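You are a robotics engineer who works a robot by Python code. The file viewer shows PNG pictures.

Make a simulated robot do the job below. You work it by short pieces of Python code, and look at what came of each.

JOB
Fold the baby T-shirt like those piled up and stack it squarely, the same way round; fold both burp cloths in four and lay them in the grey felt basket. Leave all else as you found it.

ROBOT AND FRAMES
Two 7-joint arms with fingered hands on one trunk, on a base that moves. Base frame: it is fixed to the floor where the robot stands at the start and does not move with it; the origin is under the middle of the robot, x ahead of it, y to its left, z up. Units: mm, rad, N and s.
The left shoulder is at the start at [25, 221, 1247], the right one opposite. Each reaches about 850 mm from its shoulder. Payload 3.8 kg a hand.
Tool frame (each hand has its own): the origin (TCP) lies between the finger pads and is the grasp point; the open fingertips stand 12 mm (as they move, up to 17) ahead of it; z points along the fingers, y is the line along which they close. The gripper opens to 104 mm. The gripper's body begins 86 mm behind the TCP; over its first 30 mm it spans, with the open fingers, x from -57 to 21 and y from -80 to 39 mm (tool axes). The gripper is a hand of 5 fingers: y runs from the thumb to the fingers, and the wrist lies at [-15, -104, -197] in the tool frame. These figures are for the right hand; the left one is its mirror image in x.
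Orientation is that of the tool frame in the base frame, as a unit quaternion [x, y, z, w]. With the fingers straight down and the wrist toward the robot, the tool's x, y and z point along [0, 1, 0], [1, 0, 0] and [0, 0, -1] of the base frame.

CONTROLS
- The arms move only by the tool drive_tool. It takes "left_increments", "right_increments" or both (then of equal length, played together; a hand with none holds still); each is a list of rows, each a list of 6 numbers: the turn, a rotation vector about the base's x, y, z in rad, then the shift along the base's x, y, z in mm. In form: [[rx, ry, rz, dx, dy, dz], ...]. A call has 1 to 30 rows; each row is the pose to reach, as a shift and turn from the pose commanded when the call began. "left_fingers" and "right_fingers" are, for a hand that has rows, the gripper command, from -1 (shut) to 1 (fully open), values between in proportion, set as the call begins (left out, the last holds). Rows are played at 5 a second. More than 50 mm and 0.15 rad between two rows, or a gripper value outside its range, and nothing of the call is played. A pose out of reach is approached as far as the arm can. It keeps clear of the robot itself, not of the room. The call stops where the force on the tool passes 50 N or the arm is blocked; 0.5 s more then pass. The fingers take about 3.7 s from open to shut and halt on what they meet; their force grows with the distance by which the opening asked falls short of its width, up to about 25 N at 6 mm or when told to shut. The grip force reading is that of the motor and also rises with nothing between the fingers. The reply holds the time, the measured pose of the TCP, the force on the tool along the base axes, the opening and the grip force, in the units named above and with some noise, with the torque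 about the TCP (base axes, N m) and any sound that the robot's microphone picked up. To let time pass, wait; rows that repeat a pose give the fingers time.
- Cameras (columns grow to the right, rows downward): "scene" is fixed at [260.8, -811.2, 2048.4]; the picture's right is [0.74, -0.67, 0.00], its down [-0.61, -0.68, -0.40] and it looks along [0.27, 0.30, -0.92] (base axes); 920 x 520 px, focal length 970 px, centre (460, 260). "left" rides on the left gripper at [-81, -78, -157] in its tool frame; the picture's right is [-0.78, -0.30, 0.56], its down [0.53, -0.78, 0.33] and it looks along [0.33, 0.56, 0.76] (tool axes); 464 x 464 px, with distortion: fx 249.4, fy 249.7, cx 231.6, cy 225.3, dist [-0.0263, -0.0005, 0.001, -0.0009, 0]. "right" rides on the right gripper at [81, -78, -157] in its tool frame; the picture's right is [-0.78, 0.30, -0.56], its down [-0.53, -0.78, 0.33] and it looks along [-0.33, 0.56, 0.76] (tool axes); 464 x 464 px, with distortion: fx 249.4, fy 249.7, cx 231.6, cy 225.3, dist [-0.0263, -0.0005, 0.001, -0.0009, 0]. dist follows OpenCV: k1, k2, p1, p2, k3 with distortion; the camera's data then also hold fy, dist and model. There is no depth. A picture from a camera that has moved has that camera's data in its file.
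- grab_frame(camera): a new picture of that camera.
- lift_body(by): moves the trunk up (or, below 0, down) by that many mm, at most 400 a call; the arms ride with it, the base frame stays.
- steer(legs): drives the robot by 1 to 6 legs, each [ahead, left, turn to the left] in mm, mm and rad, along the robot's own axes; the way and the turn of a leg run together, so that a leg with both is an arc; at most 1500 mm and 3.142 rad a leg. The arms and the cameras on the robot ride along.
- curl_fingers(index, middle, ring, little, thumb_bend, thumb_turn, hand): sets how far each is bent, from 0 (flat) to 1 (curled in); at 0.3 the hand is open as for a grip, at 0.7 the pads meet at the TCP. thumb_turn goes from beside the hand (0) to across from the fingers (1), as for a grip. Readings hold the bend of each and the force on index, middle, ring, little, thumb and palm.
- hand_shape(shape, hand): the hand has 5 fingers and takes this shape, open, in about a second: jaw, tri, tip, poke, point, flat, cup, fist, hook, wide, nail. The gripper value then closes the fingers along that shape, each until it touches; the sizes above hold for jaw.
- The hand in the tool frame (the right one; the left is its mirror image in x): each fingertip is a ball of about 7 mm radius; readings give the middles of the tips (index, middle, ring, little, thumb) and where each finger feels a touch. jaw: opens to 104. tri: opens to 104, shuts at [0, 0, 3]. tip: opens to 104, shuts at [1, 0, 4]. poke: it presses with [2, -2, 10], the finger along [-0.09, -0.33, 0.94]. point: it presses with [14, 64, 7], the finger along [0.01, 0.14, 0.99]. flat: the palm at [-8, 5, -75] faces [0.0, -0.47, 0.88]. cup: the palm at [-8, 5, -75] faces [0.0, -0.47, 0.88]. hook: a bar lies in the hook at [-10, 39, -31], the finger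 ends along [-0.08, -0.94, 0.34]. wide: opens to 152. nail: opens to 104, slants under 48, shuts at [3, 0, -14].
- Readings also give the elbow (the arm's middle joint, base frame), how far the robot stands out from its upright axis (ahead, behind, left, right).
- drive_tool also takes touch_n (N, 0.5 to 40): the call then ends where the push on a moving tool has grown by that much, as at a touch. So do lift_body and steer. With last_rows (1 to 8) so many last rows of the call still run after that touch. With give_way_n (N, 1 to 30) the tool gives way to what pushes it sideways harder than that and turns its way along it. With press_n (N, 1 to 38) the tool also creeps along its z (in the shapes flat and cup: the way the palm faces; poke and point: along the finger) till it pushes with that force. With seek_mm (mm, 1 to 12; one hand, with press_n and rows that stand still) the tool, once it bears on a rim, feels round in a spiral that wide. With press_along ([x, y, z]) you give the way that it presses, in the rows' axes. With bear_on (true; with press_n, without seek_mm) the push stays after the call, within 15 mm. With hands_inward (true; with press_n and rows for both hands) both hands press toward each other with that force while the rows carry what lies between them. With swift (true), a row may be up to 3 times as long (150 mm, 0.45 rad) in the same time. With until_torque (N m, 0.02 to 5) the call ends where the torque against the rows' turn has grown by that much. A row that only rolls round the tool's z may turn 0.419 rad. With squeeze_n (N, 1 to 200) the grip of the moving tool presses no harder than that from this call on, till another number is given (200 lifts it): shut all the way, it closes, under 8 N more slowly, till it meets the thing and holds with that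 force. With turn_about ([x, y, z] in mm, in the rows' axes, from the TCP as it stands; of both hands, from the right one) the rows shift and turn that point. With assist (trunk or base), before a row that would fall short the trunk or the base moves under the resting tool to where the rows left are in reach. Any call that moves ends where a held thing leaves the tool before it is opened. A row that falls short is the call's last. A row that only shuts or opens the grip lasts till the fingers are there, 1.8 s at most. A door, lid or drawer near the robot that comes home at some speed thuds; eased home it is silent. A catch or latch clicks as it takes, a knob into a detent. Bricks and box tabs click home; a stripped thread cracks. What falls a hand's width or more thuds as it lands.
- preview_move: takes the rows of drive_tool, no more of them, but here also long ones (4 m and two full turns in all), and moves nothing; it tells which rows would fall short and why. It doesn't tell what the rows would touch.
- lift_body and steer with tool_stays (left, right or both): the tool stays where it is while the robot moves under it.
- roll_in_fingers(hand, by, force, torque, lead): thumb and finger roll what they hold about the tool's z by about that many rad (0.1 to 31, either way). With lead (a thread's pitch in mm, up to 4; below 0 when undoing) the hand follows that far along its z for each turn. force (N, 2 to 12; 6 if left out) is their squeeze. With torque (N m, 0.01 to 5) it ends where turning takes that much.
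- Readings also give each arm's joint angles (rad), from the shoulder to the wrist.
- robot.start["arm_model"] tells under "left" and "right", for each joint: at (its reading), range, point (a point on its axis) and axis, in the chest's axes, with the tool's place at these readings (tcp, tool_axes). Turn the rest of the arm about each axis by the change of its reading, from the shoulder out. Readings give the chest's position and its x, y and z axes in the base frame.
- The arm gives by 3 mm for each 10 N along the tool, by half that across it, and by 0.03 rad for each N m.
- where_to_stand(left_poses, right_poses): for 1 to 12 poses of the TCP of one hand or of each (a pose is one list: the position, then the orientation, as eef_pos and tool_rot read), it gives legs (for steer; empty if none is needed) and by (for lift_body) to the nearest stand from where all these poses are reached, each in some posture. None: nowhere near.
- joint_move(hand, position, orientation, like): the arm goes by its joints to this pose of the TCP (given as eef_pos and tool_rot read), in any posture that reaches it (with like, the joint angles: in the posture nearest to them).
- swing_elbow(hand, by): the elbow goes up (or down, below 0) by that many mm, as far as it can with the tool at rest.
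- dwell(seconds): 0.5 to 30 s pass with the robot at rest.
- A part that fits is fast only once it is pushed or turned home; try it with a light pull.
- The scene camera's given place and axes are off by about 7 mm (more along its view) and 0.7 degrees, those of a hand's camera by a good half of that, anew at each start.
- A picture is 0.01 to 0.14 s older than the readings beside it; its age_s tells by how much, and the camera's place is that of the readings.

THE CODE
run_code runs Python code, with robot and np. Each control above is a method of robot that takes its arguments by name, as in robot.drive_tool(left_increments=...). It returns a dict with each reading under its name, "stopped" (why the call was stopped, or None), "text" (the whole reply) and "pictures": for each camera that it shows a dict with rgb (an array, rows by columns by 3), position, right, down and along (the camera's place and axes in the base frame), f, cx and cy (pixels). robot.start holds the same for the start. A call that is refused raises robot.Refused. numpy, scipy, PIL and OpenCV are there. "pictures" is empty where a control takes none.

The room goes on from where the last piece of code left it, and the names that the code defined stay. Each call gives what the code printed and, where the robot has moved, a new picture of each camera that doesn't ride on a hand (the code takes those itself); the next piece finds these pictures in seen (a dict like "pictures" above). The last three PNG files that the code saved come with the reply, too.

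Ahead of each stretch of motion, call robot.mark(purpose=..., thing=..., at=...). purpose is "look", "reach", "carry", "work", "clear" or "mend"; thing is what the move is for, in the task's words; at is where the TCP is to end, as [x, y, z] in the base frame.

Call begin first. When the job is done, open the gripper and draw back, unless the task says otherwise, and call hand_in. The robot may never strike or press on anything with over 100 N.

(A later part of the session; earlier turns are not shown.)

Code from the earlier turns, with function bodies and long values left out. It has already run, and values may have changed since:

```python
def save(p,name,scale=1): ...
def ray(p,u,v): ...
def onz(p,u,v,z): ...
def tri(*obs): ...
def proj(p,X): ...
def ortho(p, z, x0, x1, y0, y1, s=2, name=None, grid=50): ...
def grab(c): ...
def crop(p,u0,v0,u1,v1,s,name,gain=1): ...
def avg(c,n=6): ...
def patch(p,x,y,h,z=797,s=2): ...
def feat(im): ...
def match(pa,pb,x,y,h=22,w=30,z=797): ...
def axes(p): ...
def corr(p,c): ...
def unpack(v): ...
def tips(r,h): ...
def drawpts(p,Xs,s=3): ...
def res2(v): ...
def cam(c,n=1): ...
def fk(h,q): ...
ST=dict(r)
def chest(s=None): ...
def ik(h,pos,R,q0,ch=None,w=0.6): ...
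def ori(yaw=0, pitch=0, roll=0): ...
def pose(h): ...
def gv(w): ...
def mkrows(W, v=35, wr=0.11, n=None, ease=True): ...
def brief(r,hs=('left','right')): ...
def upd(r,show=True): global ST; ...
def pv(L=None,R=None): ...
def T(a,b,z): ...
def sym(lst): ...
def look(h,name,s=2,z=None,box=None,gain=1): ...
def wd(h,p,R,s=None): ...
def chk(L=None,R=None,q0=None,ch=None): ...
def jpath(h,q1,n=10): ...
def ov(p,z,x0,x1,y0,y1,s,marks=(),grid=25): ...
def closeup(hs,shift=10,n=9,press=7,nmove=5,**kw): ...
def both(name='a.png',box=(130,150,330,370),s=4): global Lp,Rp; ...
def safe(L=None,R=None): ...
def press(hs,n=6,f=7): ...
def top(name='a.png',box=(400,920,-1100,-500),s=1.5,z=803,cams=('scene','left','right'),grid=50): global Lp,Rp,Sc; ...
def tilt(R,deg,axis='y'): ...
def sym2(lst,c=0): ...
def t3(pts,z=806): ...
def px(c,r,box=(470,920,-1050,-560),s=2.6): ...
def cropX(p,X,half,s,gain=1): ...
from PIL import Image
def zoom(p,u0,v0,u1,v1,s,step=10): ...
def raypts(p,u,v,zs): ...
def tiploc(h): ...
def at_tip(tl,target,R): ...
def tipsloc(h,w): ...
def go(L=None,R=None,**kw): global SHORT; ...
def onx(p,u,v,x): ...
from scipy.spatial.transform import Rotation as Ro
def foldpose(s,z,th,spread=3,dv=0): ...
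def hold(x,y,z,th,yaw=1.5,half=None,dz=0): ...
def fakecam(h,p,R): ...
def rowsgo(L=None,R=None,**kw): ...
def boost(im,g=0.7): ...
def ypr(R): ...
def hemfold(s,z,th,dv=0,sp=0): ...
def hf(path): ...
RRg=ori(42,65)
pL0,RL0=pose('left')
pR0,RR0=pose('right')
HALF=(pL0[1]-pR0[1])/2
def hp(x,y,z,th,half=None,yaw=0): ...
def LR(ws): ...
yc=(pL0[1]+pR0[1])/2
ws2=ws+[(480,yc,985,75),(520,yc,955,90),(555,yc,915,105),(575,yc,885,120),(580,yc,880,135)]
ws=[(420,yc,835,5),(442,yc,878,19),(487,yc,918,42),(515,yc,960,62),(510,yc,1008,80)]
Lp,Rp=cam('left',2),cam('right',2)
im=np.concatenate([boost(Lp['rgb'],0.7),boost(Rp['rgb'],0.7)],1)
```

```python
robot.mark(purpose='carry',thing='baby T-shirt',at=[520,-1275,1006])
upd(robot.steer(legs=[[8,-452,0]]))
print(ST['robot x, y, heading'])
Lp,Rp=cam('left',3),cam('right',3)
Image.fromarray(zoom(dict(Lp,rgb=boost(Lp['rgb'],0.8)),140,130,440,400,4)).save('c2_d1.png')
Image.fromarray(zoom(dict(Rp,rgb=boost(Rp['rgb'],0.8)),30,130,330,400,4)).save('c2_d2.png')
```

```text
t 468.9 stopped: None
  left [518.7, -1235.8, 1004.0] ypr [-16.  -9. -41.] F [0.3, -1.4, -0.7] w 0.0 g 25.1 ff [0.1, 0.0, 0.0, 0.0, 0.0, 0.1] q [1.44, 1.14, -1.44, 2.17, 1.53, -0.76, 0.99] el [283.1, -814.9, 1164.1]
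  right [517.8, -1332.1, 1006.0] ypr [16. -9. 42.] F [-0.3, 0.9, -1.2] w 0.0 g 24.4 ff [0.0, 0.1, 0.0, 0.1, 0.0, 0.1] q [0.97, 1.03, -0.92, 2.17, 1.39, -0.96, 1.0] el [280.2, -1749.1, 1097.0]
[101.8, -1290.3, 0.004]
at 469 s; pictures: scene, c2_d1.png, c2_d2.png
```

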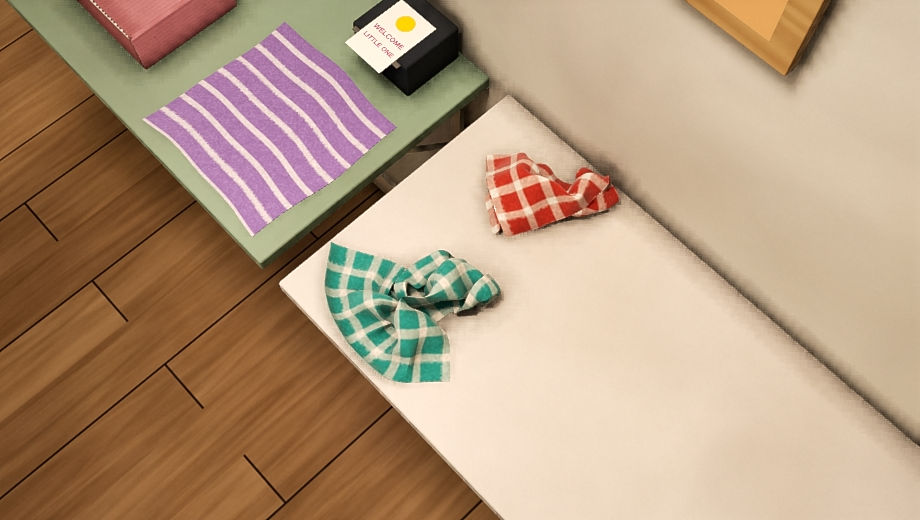

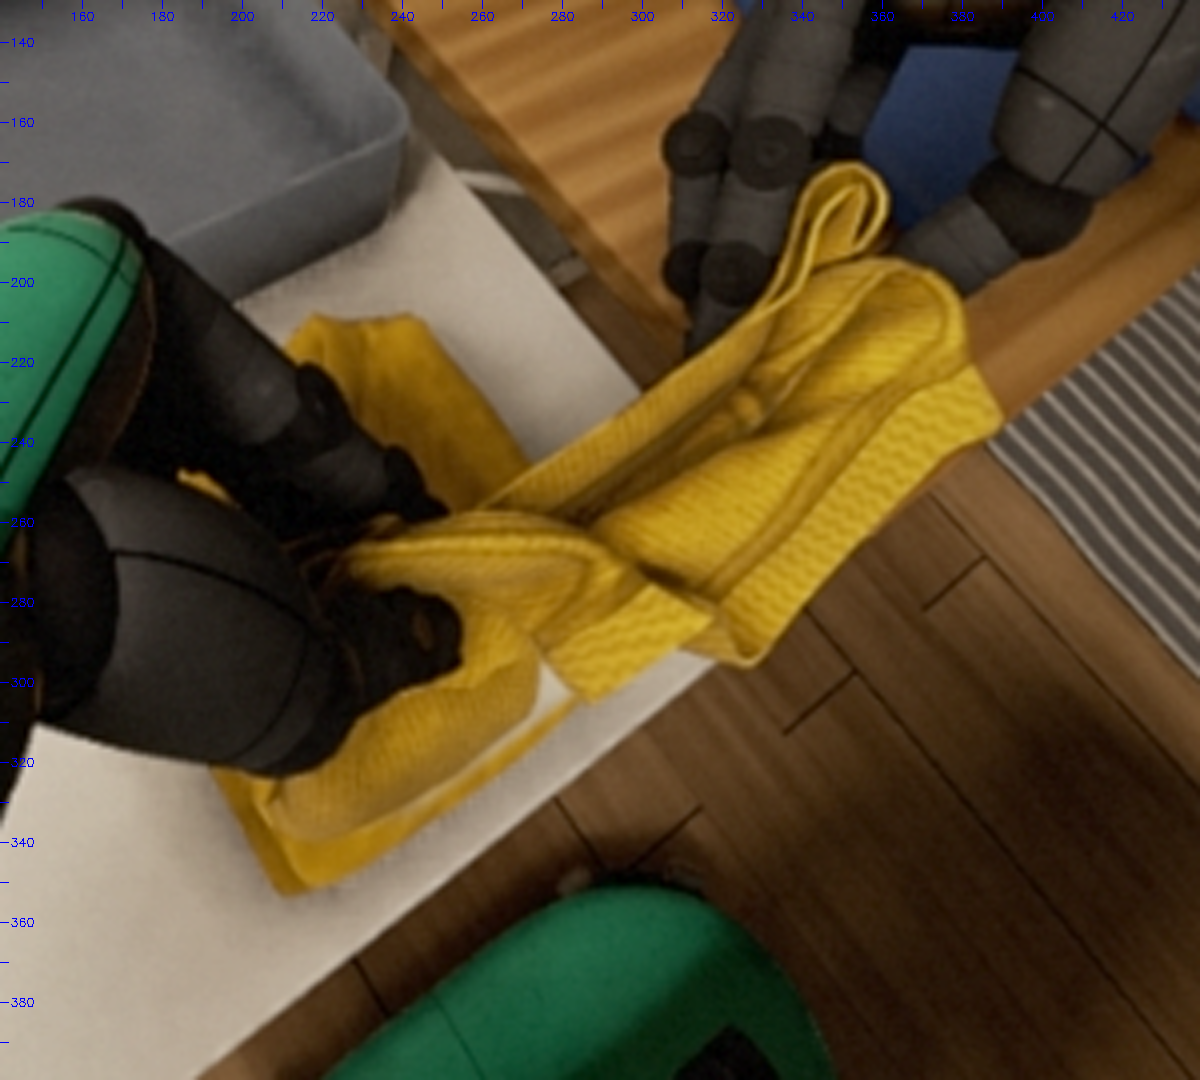

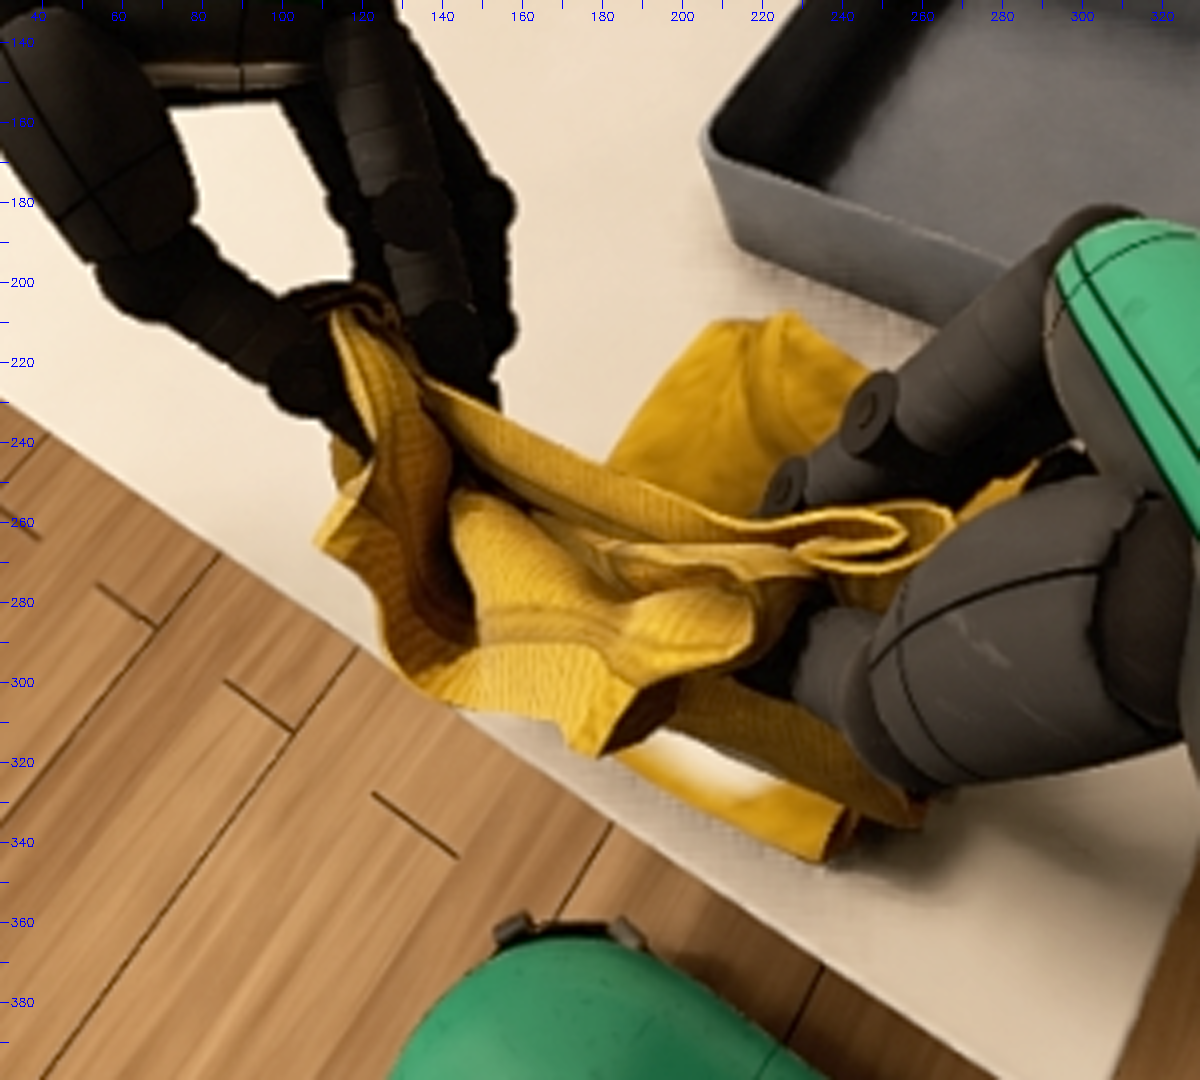

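```python
for nm,p,u_,v_,z in [('pile NL',Lp,212,353,838),('pile FRsh',Lp,243,209,845),('pile FRcol',Lp,218,208,845),('pile NR',Rp,235,345,838),('pile FLsh',Rp,208,210,845),('pile FLcol',Rp,227,208,845),('pile Redge',Lp,270,243,843),('pile Ledge',Rp,182,245,843),('pk L',Lp,207,335,888),('pk R',Rp,260,336,888),('pk L front',Lp,240,331,892),('pk R front',Rp,220,322,892),('tbl',Lp,260,346,801),('tbl',Rp,200,347,801),('tblR',Rp,315,380,801)]:
    print(nm,np.round(onz(p,u_,v_,z)))
print('hem R',tri((Lp,356,172),(Rp,266,260)))
print('hem L',tri((Lp,210,266),(Rp,104,202)))
print('collar R',tri((Lp,390,235),(Rp,179,318)))
print('collar L',tri((Lp,288,304),(Rp,108,265)))
print('collar mid',tri((Lp,326,296),(Rp,140,305)))
print(Lp['position'],Rp['position'])
top('c2_e.png',box=(420,720,-1430,-1130),s=2.5,z=845,cams=('left','right'),grid=20)
```

```text
pile NL [  477. -1201.   838.]
pile FRsh [  629. -1351.   845.]
pile FRcol [  651. -1316.   845.]
pile NR [  476. -1338.   838.]
pile FLsh [  626. -1193.   845.]
pile FLcol [  644. -1219.   845.]
pile Redge [  559. -1355.   843.]
pile Ledge [  553. -1191.   843.]
pk L [  496. -1203.   888.]
pk R [  499. -1364.   888.]
pk L front [  480. -1236.   892.]
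pk R front [  488. -1319.   892.]
tbl [  447. -1265.   801.]
tbl [  447. -1291.   801.]
tblR [  495. -1443.   801.]
hem R (array([  530.6, -1358.9,  1039.9]), [0.3, 0.3])
hem L (array([  518.5, -1215. ,  1033.4]), [5.2, 5.2])
collar R (array([  475.5, -1333.6,  1043.9]), [0.3, 0.3])
collar L (array([  476.4, -1249.8,  1018.6]), [1.5, 1.5])
collar mid (array([  465.2, -1285.4,  1003.5]), [0.8, 0.8])
[  483.4983 -1182.1883  1185.7377] [  483.1651 -1389.0752  1186.5744]
at 469 s; pictures: c2_e.png
```

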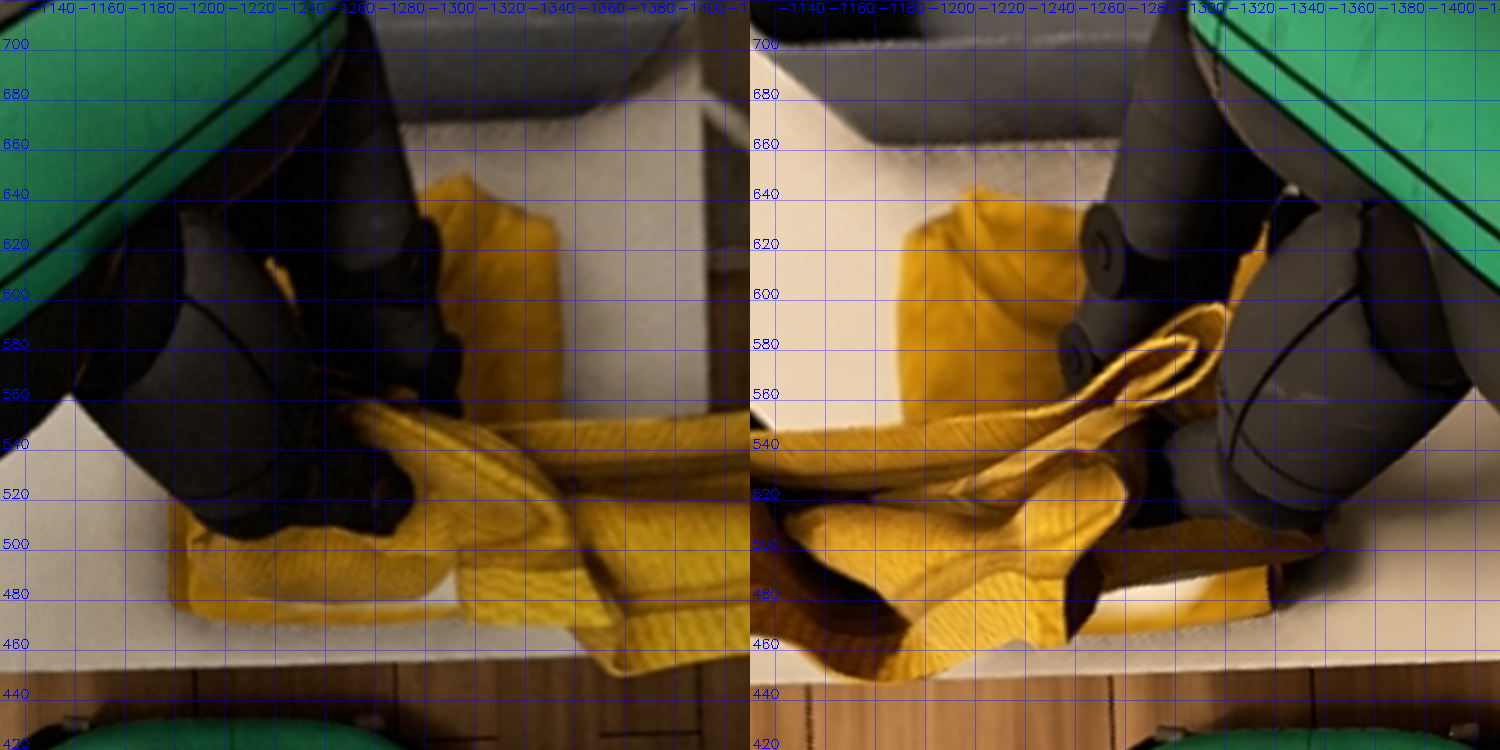

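```python
robot.mark(purpose='carry',thing='baby T-shirt',at=[558,-1271,938])
Y0=-1271.5
ws=[(502,Y0-3,990,82,None,0.5),(498,Y0,970,85,None,1),(526,Y0,962,92,None,1),(558,Y0+0.5,937,101,None,1)]
if safe(**LR(ws)):
    go(**LR(ws),n=12)
top('c2_f.png',box=(420,720,-1430,-1130),s=2.5,z=850,cams=('left','right'),grid=20)
im=np.concatenate([boost(Lp['rgb'],0.7),boost(Rp['rgb'],0.7)],1)
Image.fromarray(im).resize((1856,928),Image.LANCZOS).save('c2_g.png')
```

```text
t 472.2 stopped: None
  left [557.5, -1223.6, 937.0] ypr [-17. -29. -47.] F [0.4, -1.7, -0.2] w 0.0 g 24.9 ff [0.0, 0.0, 0.0, 0.0, 0.0, 0.0] q [1.34, 0.94, -1.43, 1.74, 1.85, -0.94, 0.78] el [325.0, -850.7, 1133.1]
  right [559.0, -1319.4, 936.8] ypr [ 20. -28.  49.] F [-0.5, 1.8, -1.6] w 0.0 g 24.7 ff [0.0, 0.0, 0.0, 0.0, 0.0, 0.0] q [1.0, 0.75, -1.0, 1.7, 1.59, -1.16, 0.84] el [328.0, -1691.0, 1062.9]
   left joints allow a turn about the tool's z of: [2.094, -2.094] | right joints allow a turn about the tool's z of: [2.094, -2.094]
at 474 s; pictures: scene, c2_f.png, c2_g.png
```

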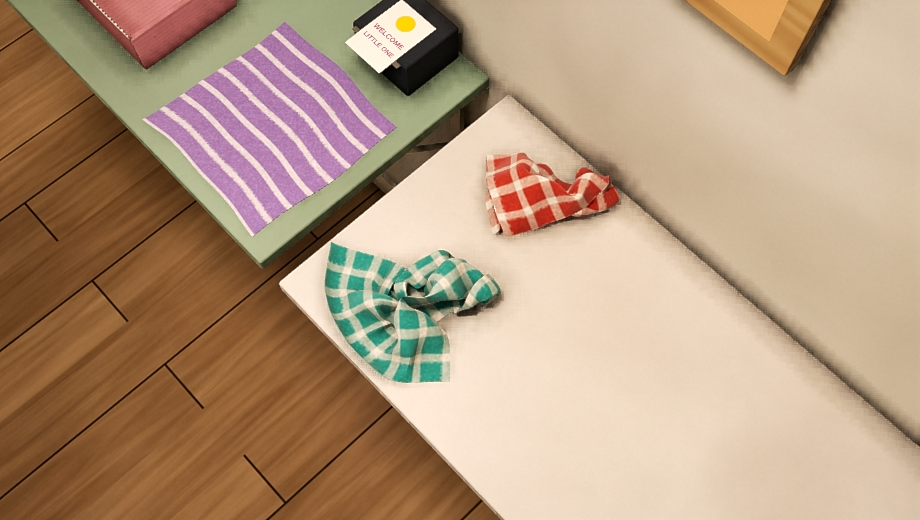

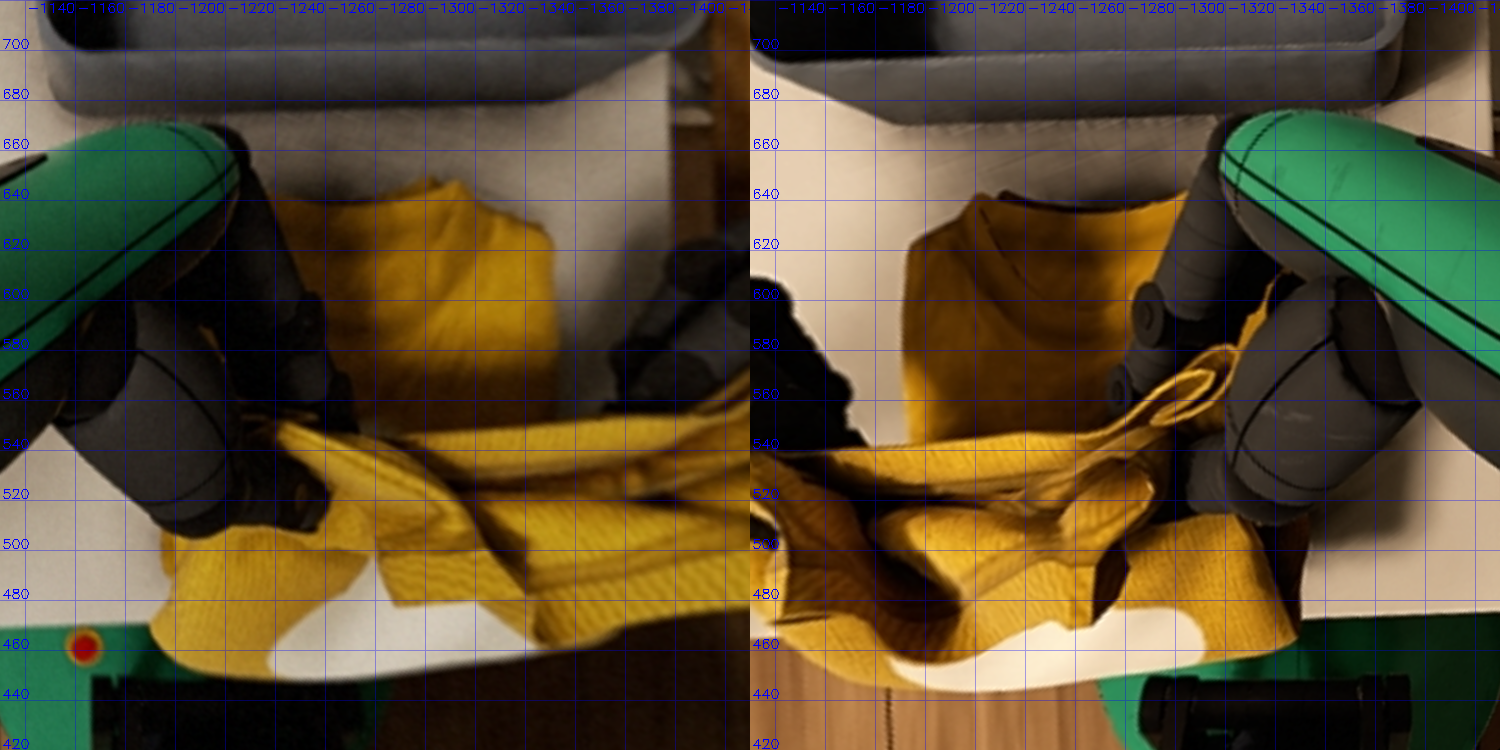

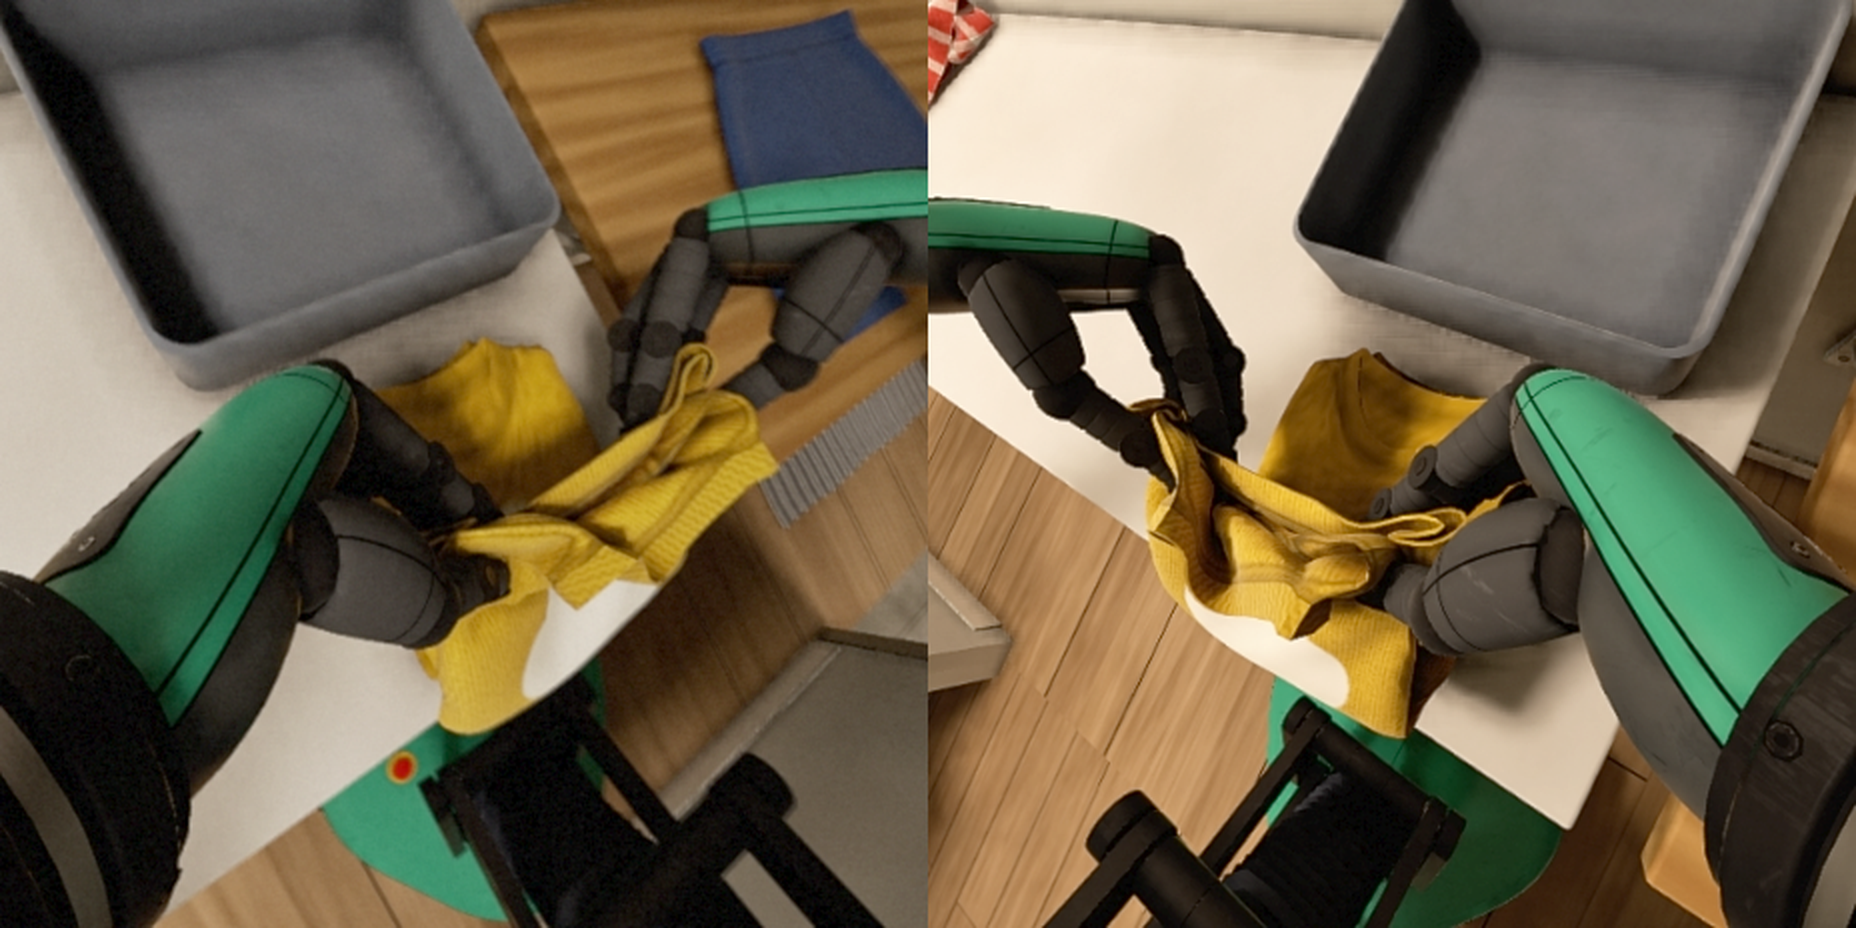

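```python
robot.mark(purpose='carry',thing='baby T-shirt',at=[587,-1271,890])
ws=[(576,Y0+0.5,914,108,None,0.5),(587,Y0+0.5,890,114,None,0)]
if safe(**LR(ws)):
    go(**LR(ws),n=7)
print(tips(ST,'left').round(),tips(ST,'right').round())
top('c2_h.png',box=(420,720,-1430,-1130),s=2.5,z=865,cams=('left','right'),grid=20)
im=np.concatenate([boost(Lp['rgb'],0.7),boost(Rp['rgb'],0.7)],1)
Image.fromarray(im).resize((1856,928),Image.LANCZOS).save('c2_i.png')
```

```text
t 475.7 stopped: None
  left [586.8, -1222.9, 890.2] ypr [-22. -40. -53.] F [0.1, -1.9, 1.0] w 0.0 g 13.5 ff [0.1, 0.0, 0.4, 0.0, 0.0, 0.0] q [1.29, 0.72, -1.45, 1.34, 2.03, -1.12, 0.62] el [362.0, -898.8, 1108.1]
  right [586.8, -1318.9, 890.6] ypr [ 22. -41.  54.] F [-0.1, 2.1, -0.8] w 0.0 g 18.2 ff [0.0, 0.0, 0.5, 0.1, 0.1, 0.0] q [1.03, 0.56, -1.03, 1.32, 1.69, -1.29, 0.76] el [356.0, -1645.1, 1050.2]
   left joints allow a turn about the tool's z of: [1.396, -1.571] | right joints allow a turn about the tool's z of: [1.396, -1.396]
[[  588. -1231.   890.]
 [  583. -1218.   878.]
 [  580. -1202.   874.]
 [  586. -1184.   869.]
 [  574. -1221.   896.]] [[  589. -1310.   890.]
 [  584. -1324.   878.]
 [  580. -1339.   874.]
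 [  584. -1358.   870.]
 [  575. -1321.   896.]]
at 477 s; pictures: scene, c2_h.png, c2_i.png
```

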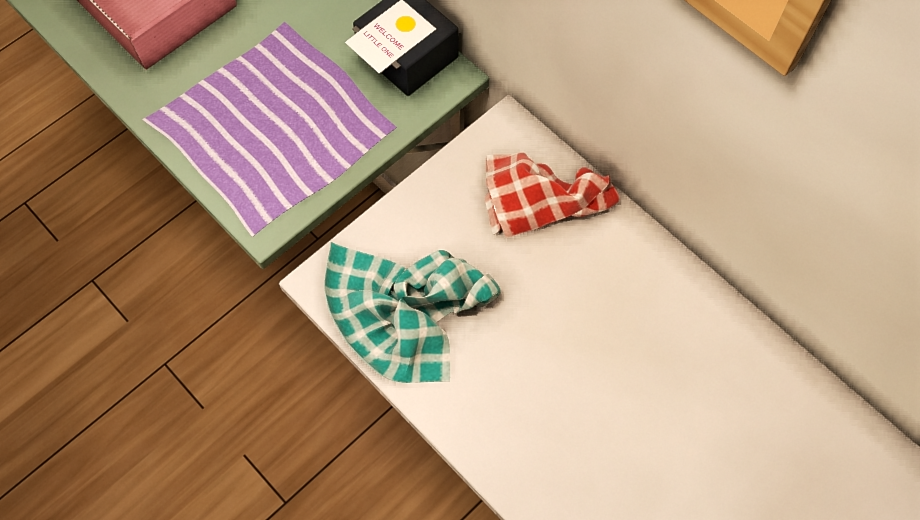

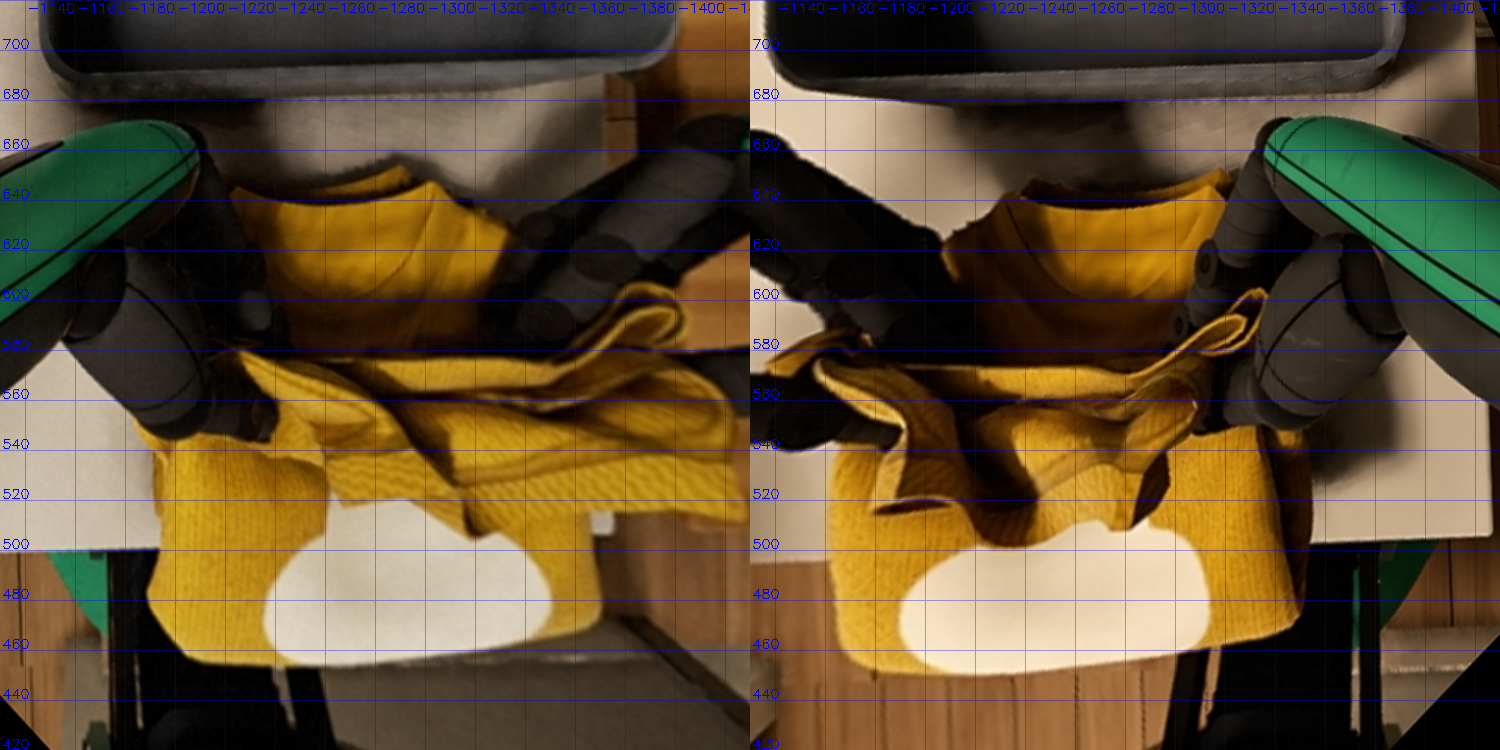

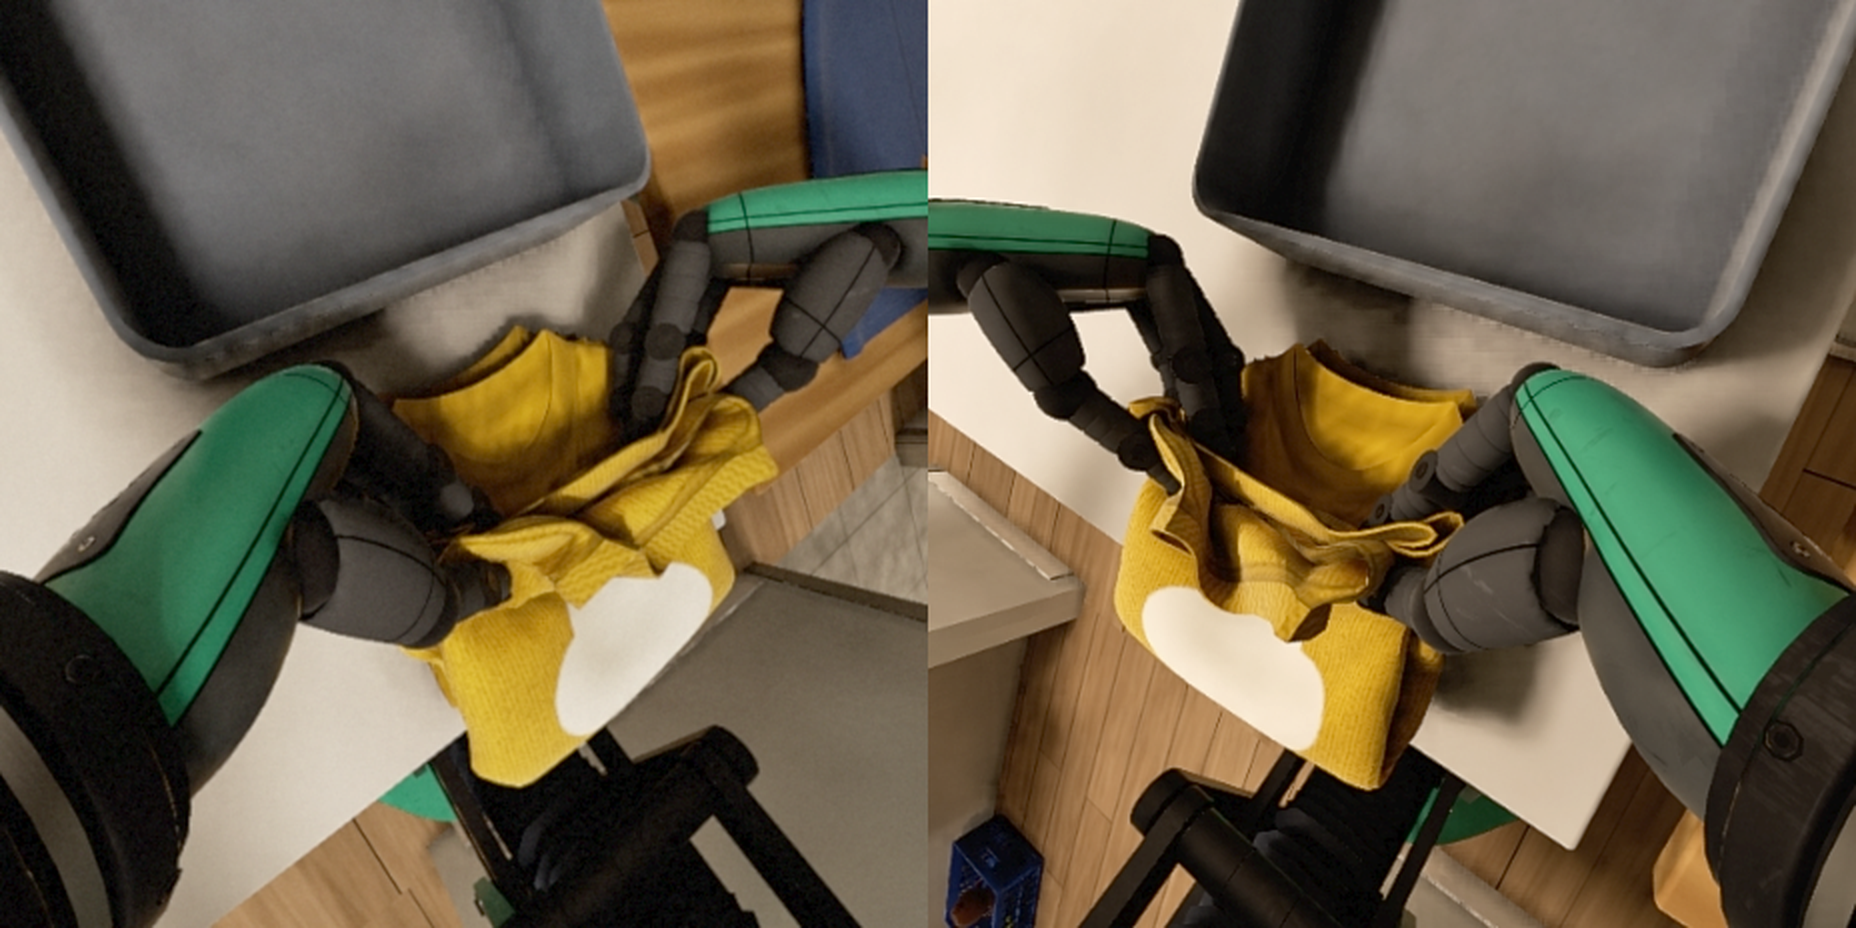

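```python
print('print L',tri((Lp,279,358),(Rp,107,307)))
print('print R',tri((Lp,355,297),(Rp,198,355)))
print('fold L',tri((Lp,250,390),(Rp,99,314)))
print('fold R',tri((Lp,367,287),(Rp,225,393)))
print('pile col R',tri((Lp,273,165),(Rp,265,196)))
print('pile col L',tri((Lp,197,200),(Rp,184,172)))
print('collar R',tri((Lp,388,235),(Rp,179,319)))
print('collar L',tri((Lp,290,304),(Rp,111,266)))
print(Lp['position'],Rp['position'])
Image.fromarray(zoom(dict(Lp,rgb=boost(Lp['rgb'],0.8)),170,140,420,410,4)).save('c2_j1.png')
Image.fromarray(zoom(dict(Rp,rgb=boost(Rp['rgb'],0.8)),60,140,310,410,4)).save('c2_j2.png')
```

```text
print L (array([  504. , -1224.4,   899.4]), [2.3, 2.3])
print R (array([  507. , -1320.1,   892.5]), [5.1, 5.1])
fold L (array([  471.5, -1196.7,   876.6]), [5.1, 5.1])
fold R (array([  490.9, -1352.2,   882.4]), [0.1, 0.1])
pile col R (array([  647.8, -1311. ,   855.4]), [1.8, 1.8])
pile col L (array([  643.1, -1226.5,   857.1]), [1.7, 1.7])
collar R (array([  572.5, -1319.9,   946.1]), [0.4, 0.4])
collar L (array([  558.1, -1238. ,   923.5]), [0.5, 0.5])
[  656.6096 -1166.5996  1060.7403] [  658.888  -1374.1785  1059.7615]
at 477 s; pictures: c2_j1.png, c2_j2.png
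```

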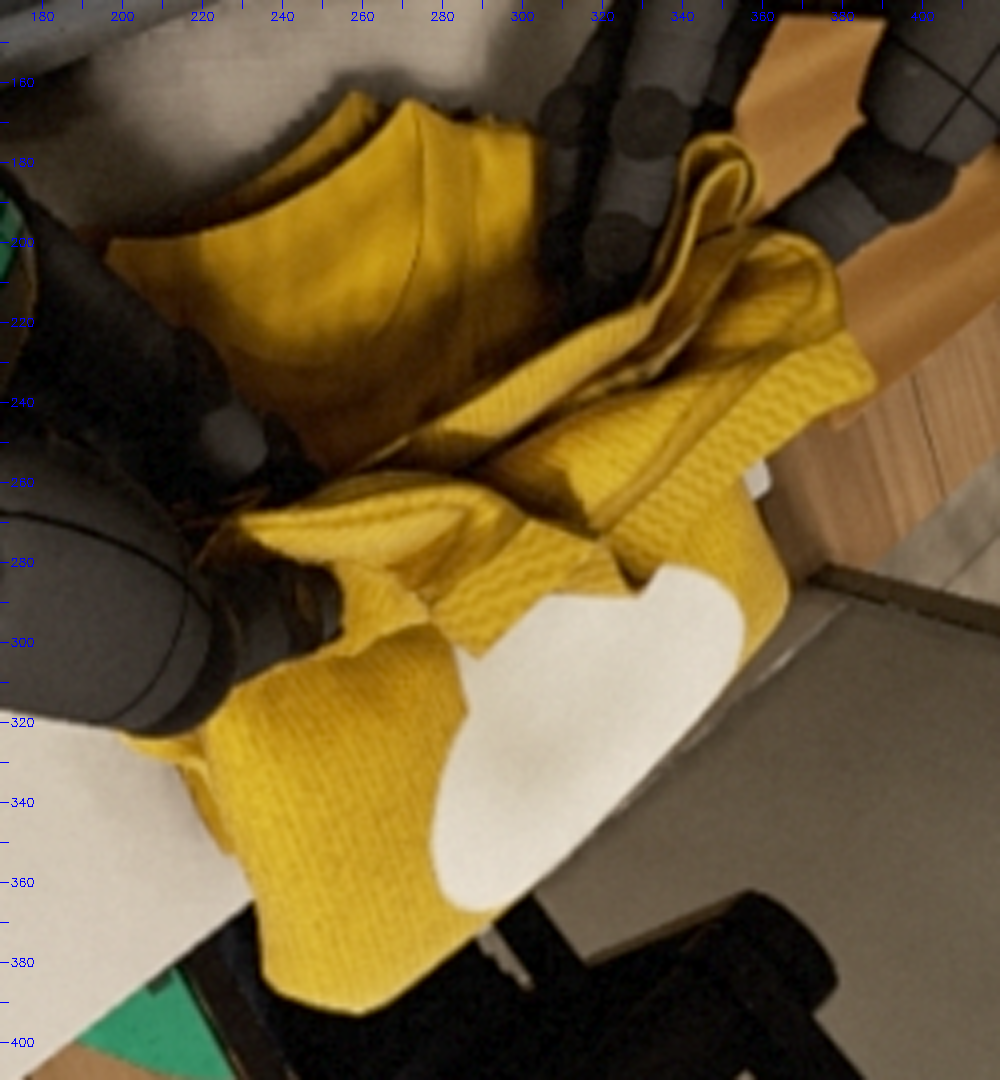

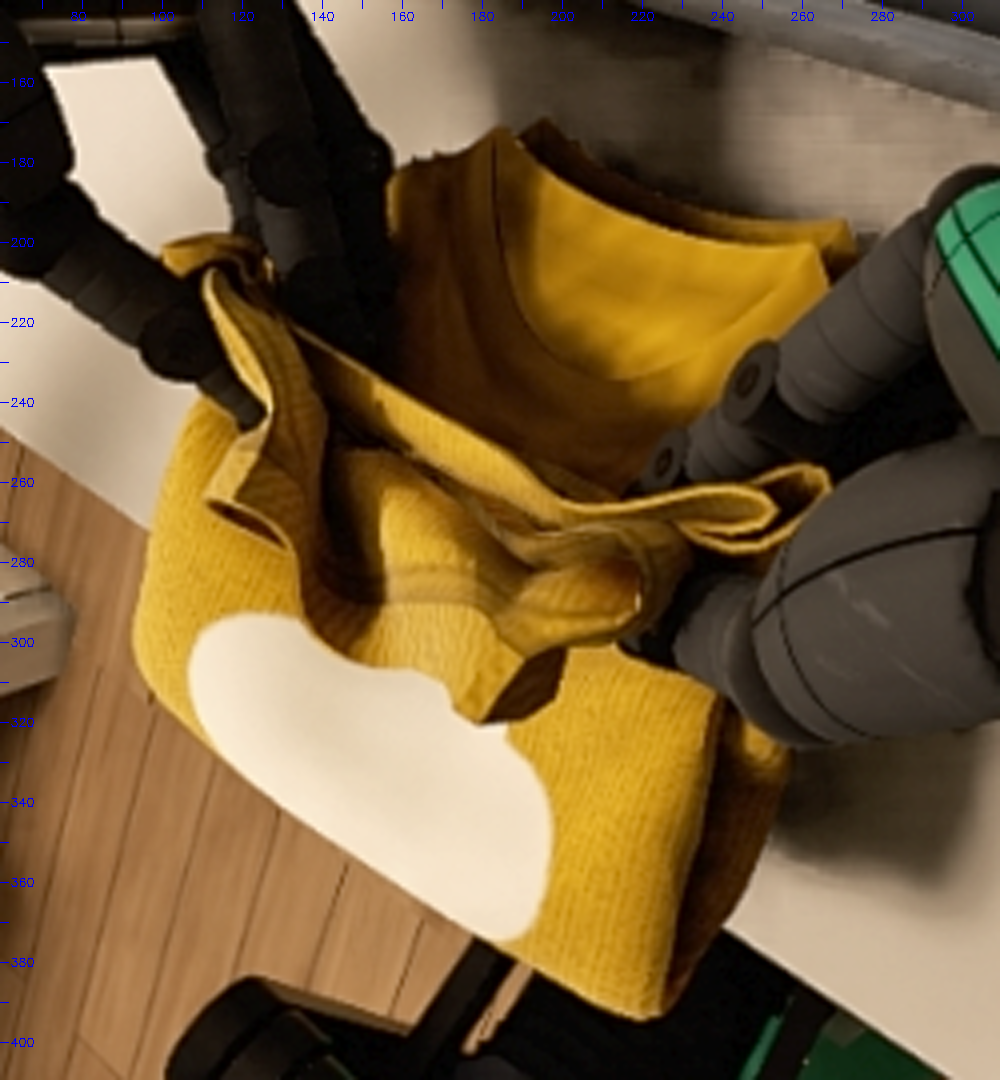

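```python
robot.mark(purpose='work',thing='baby T-shirt',at=[642,-1271,903])
Yc=Y0+0.5
ws=[(592,Yc,897,108,48),(604,Yc,903,93,47),(624,Yc,903,80,45),(642,Yc,903,73,45)]
if safe(**LR(ws)):
    go(**LR(ws),n=15,lw=30,rw=30)
print(tips(ST,'left').round(),tips(ST,'right').round())
top('c2_k.png',box=(420,720,-1430,-1130),s=2.5,z=875,cams=('left','right'),grid=20)
im=np.concatenate([boost(Lp['rgb'],0.7),boost(Rp['rgb'],0.7)],1)
Image.fromarray(im).resize((1856,928),Image.LANCZOS).save('c2_l.png')
```

```text
t 479.9 stopped: None
  left [641.8, -1226.4, 903.5] ypr [-16.  -2. -39.] F [0.1, -1.1, -0.7] w 30.2 g 0.1 ff [0.1, 0.0, 0.0, 0.1, 0.1, 0.0] q [1.26, 0.87, -1.44, 1.63, 1.63, -0.57, 0.53] el [333.0, -864.9, 1113.1]
  right [641.9, -1316.0, 902.8] ypr [16. -2. 40.] F [-0.6, 0.6, -0.8] w 29.9 g 0.0 ff [0.1, 0.0, 0.1, 0.0, 0.1, 0.0] q [0.94, 0.7, -1.02, 1.62, 1.33, -0.77, 0.6] el [326.0, -1681.0, 1047.2]
   left joints allow a turn about the tool's z of: [1.571, -2.443] | right joints allow a turn about the tool's z of: [2.443, -1.571]
[[  661. -1240.   903.]
 [  664. -1226.   893.]
 [  669. -1212.   886.]
 [  676. -1193.   885.]
 [  619. -1222.   902.]] [[  661. -1303.   902.]
 [  664. -1316.   892.]
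 [  669. -1330.   885.]
 [  676. -1347.   884.]
 [  618. -1321.   901.]]
at 480 s; pictures: scene, c2_k.png, c2_l.png
```

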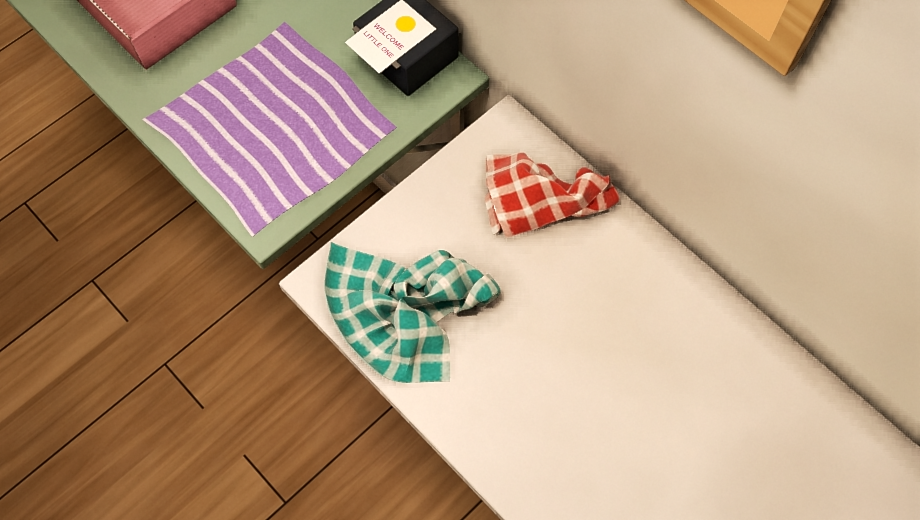

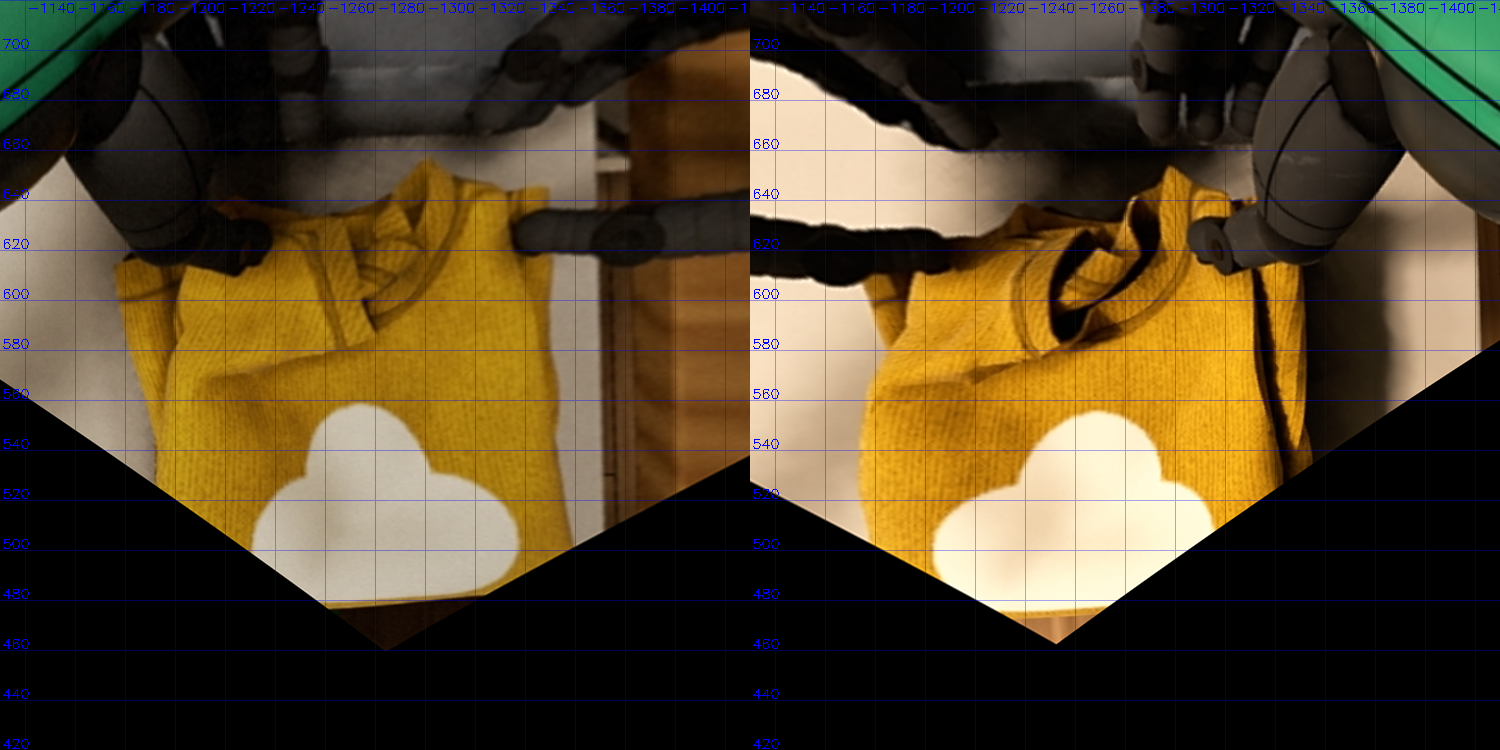

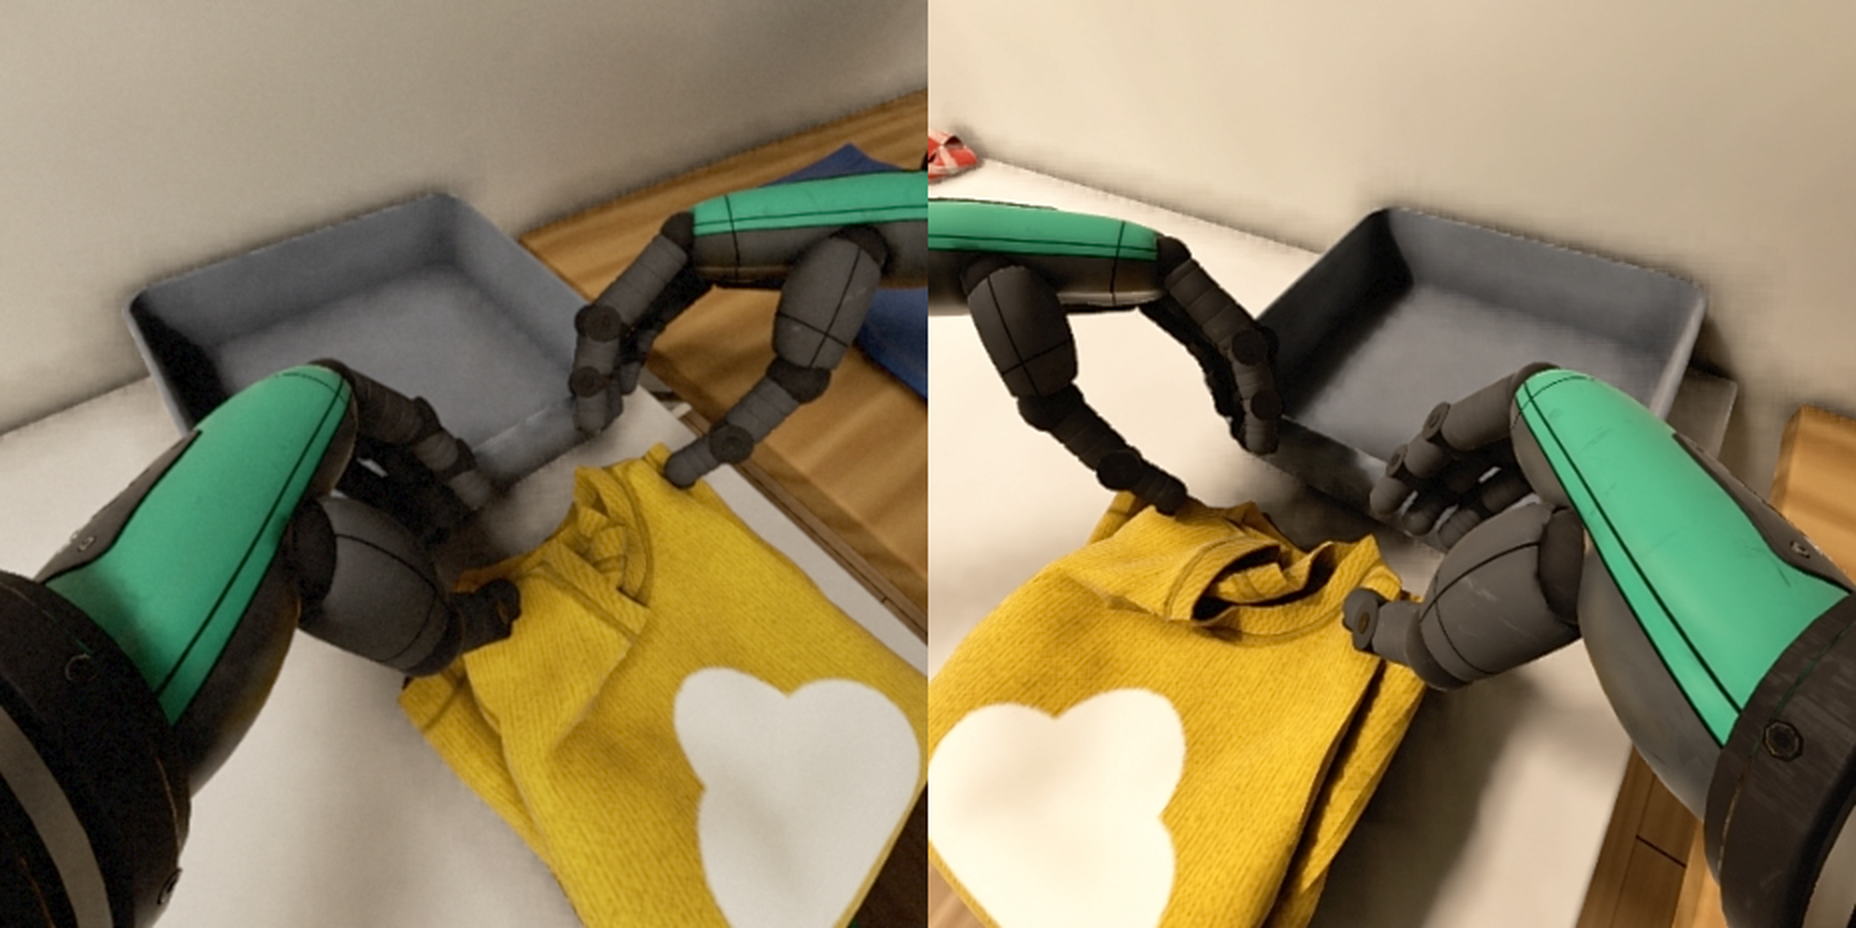

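```python
Lp,Rp=cam('left',4),cam('right',4)
Image.fromarray(zoom(dict(Lp,rgb=boost(Lp['rgb'],0.75)),180,200,460,464,4)).save('c2_m1.png')
Image.fromarray(zoom(dict(Rp,rgb=boost(Rp['rgb'],0.75)),0,200,280,464,4)).save('c2_m2.png')
```

```text
at 480 s; pictures: c2_m1.png, c2_m2.png
```

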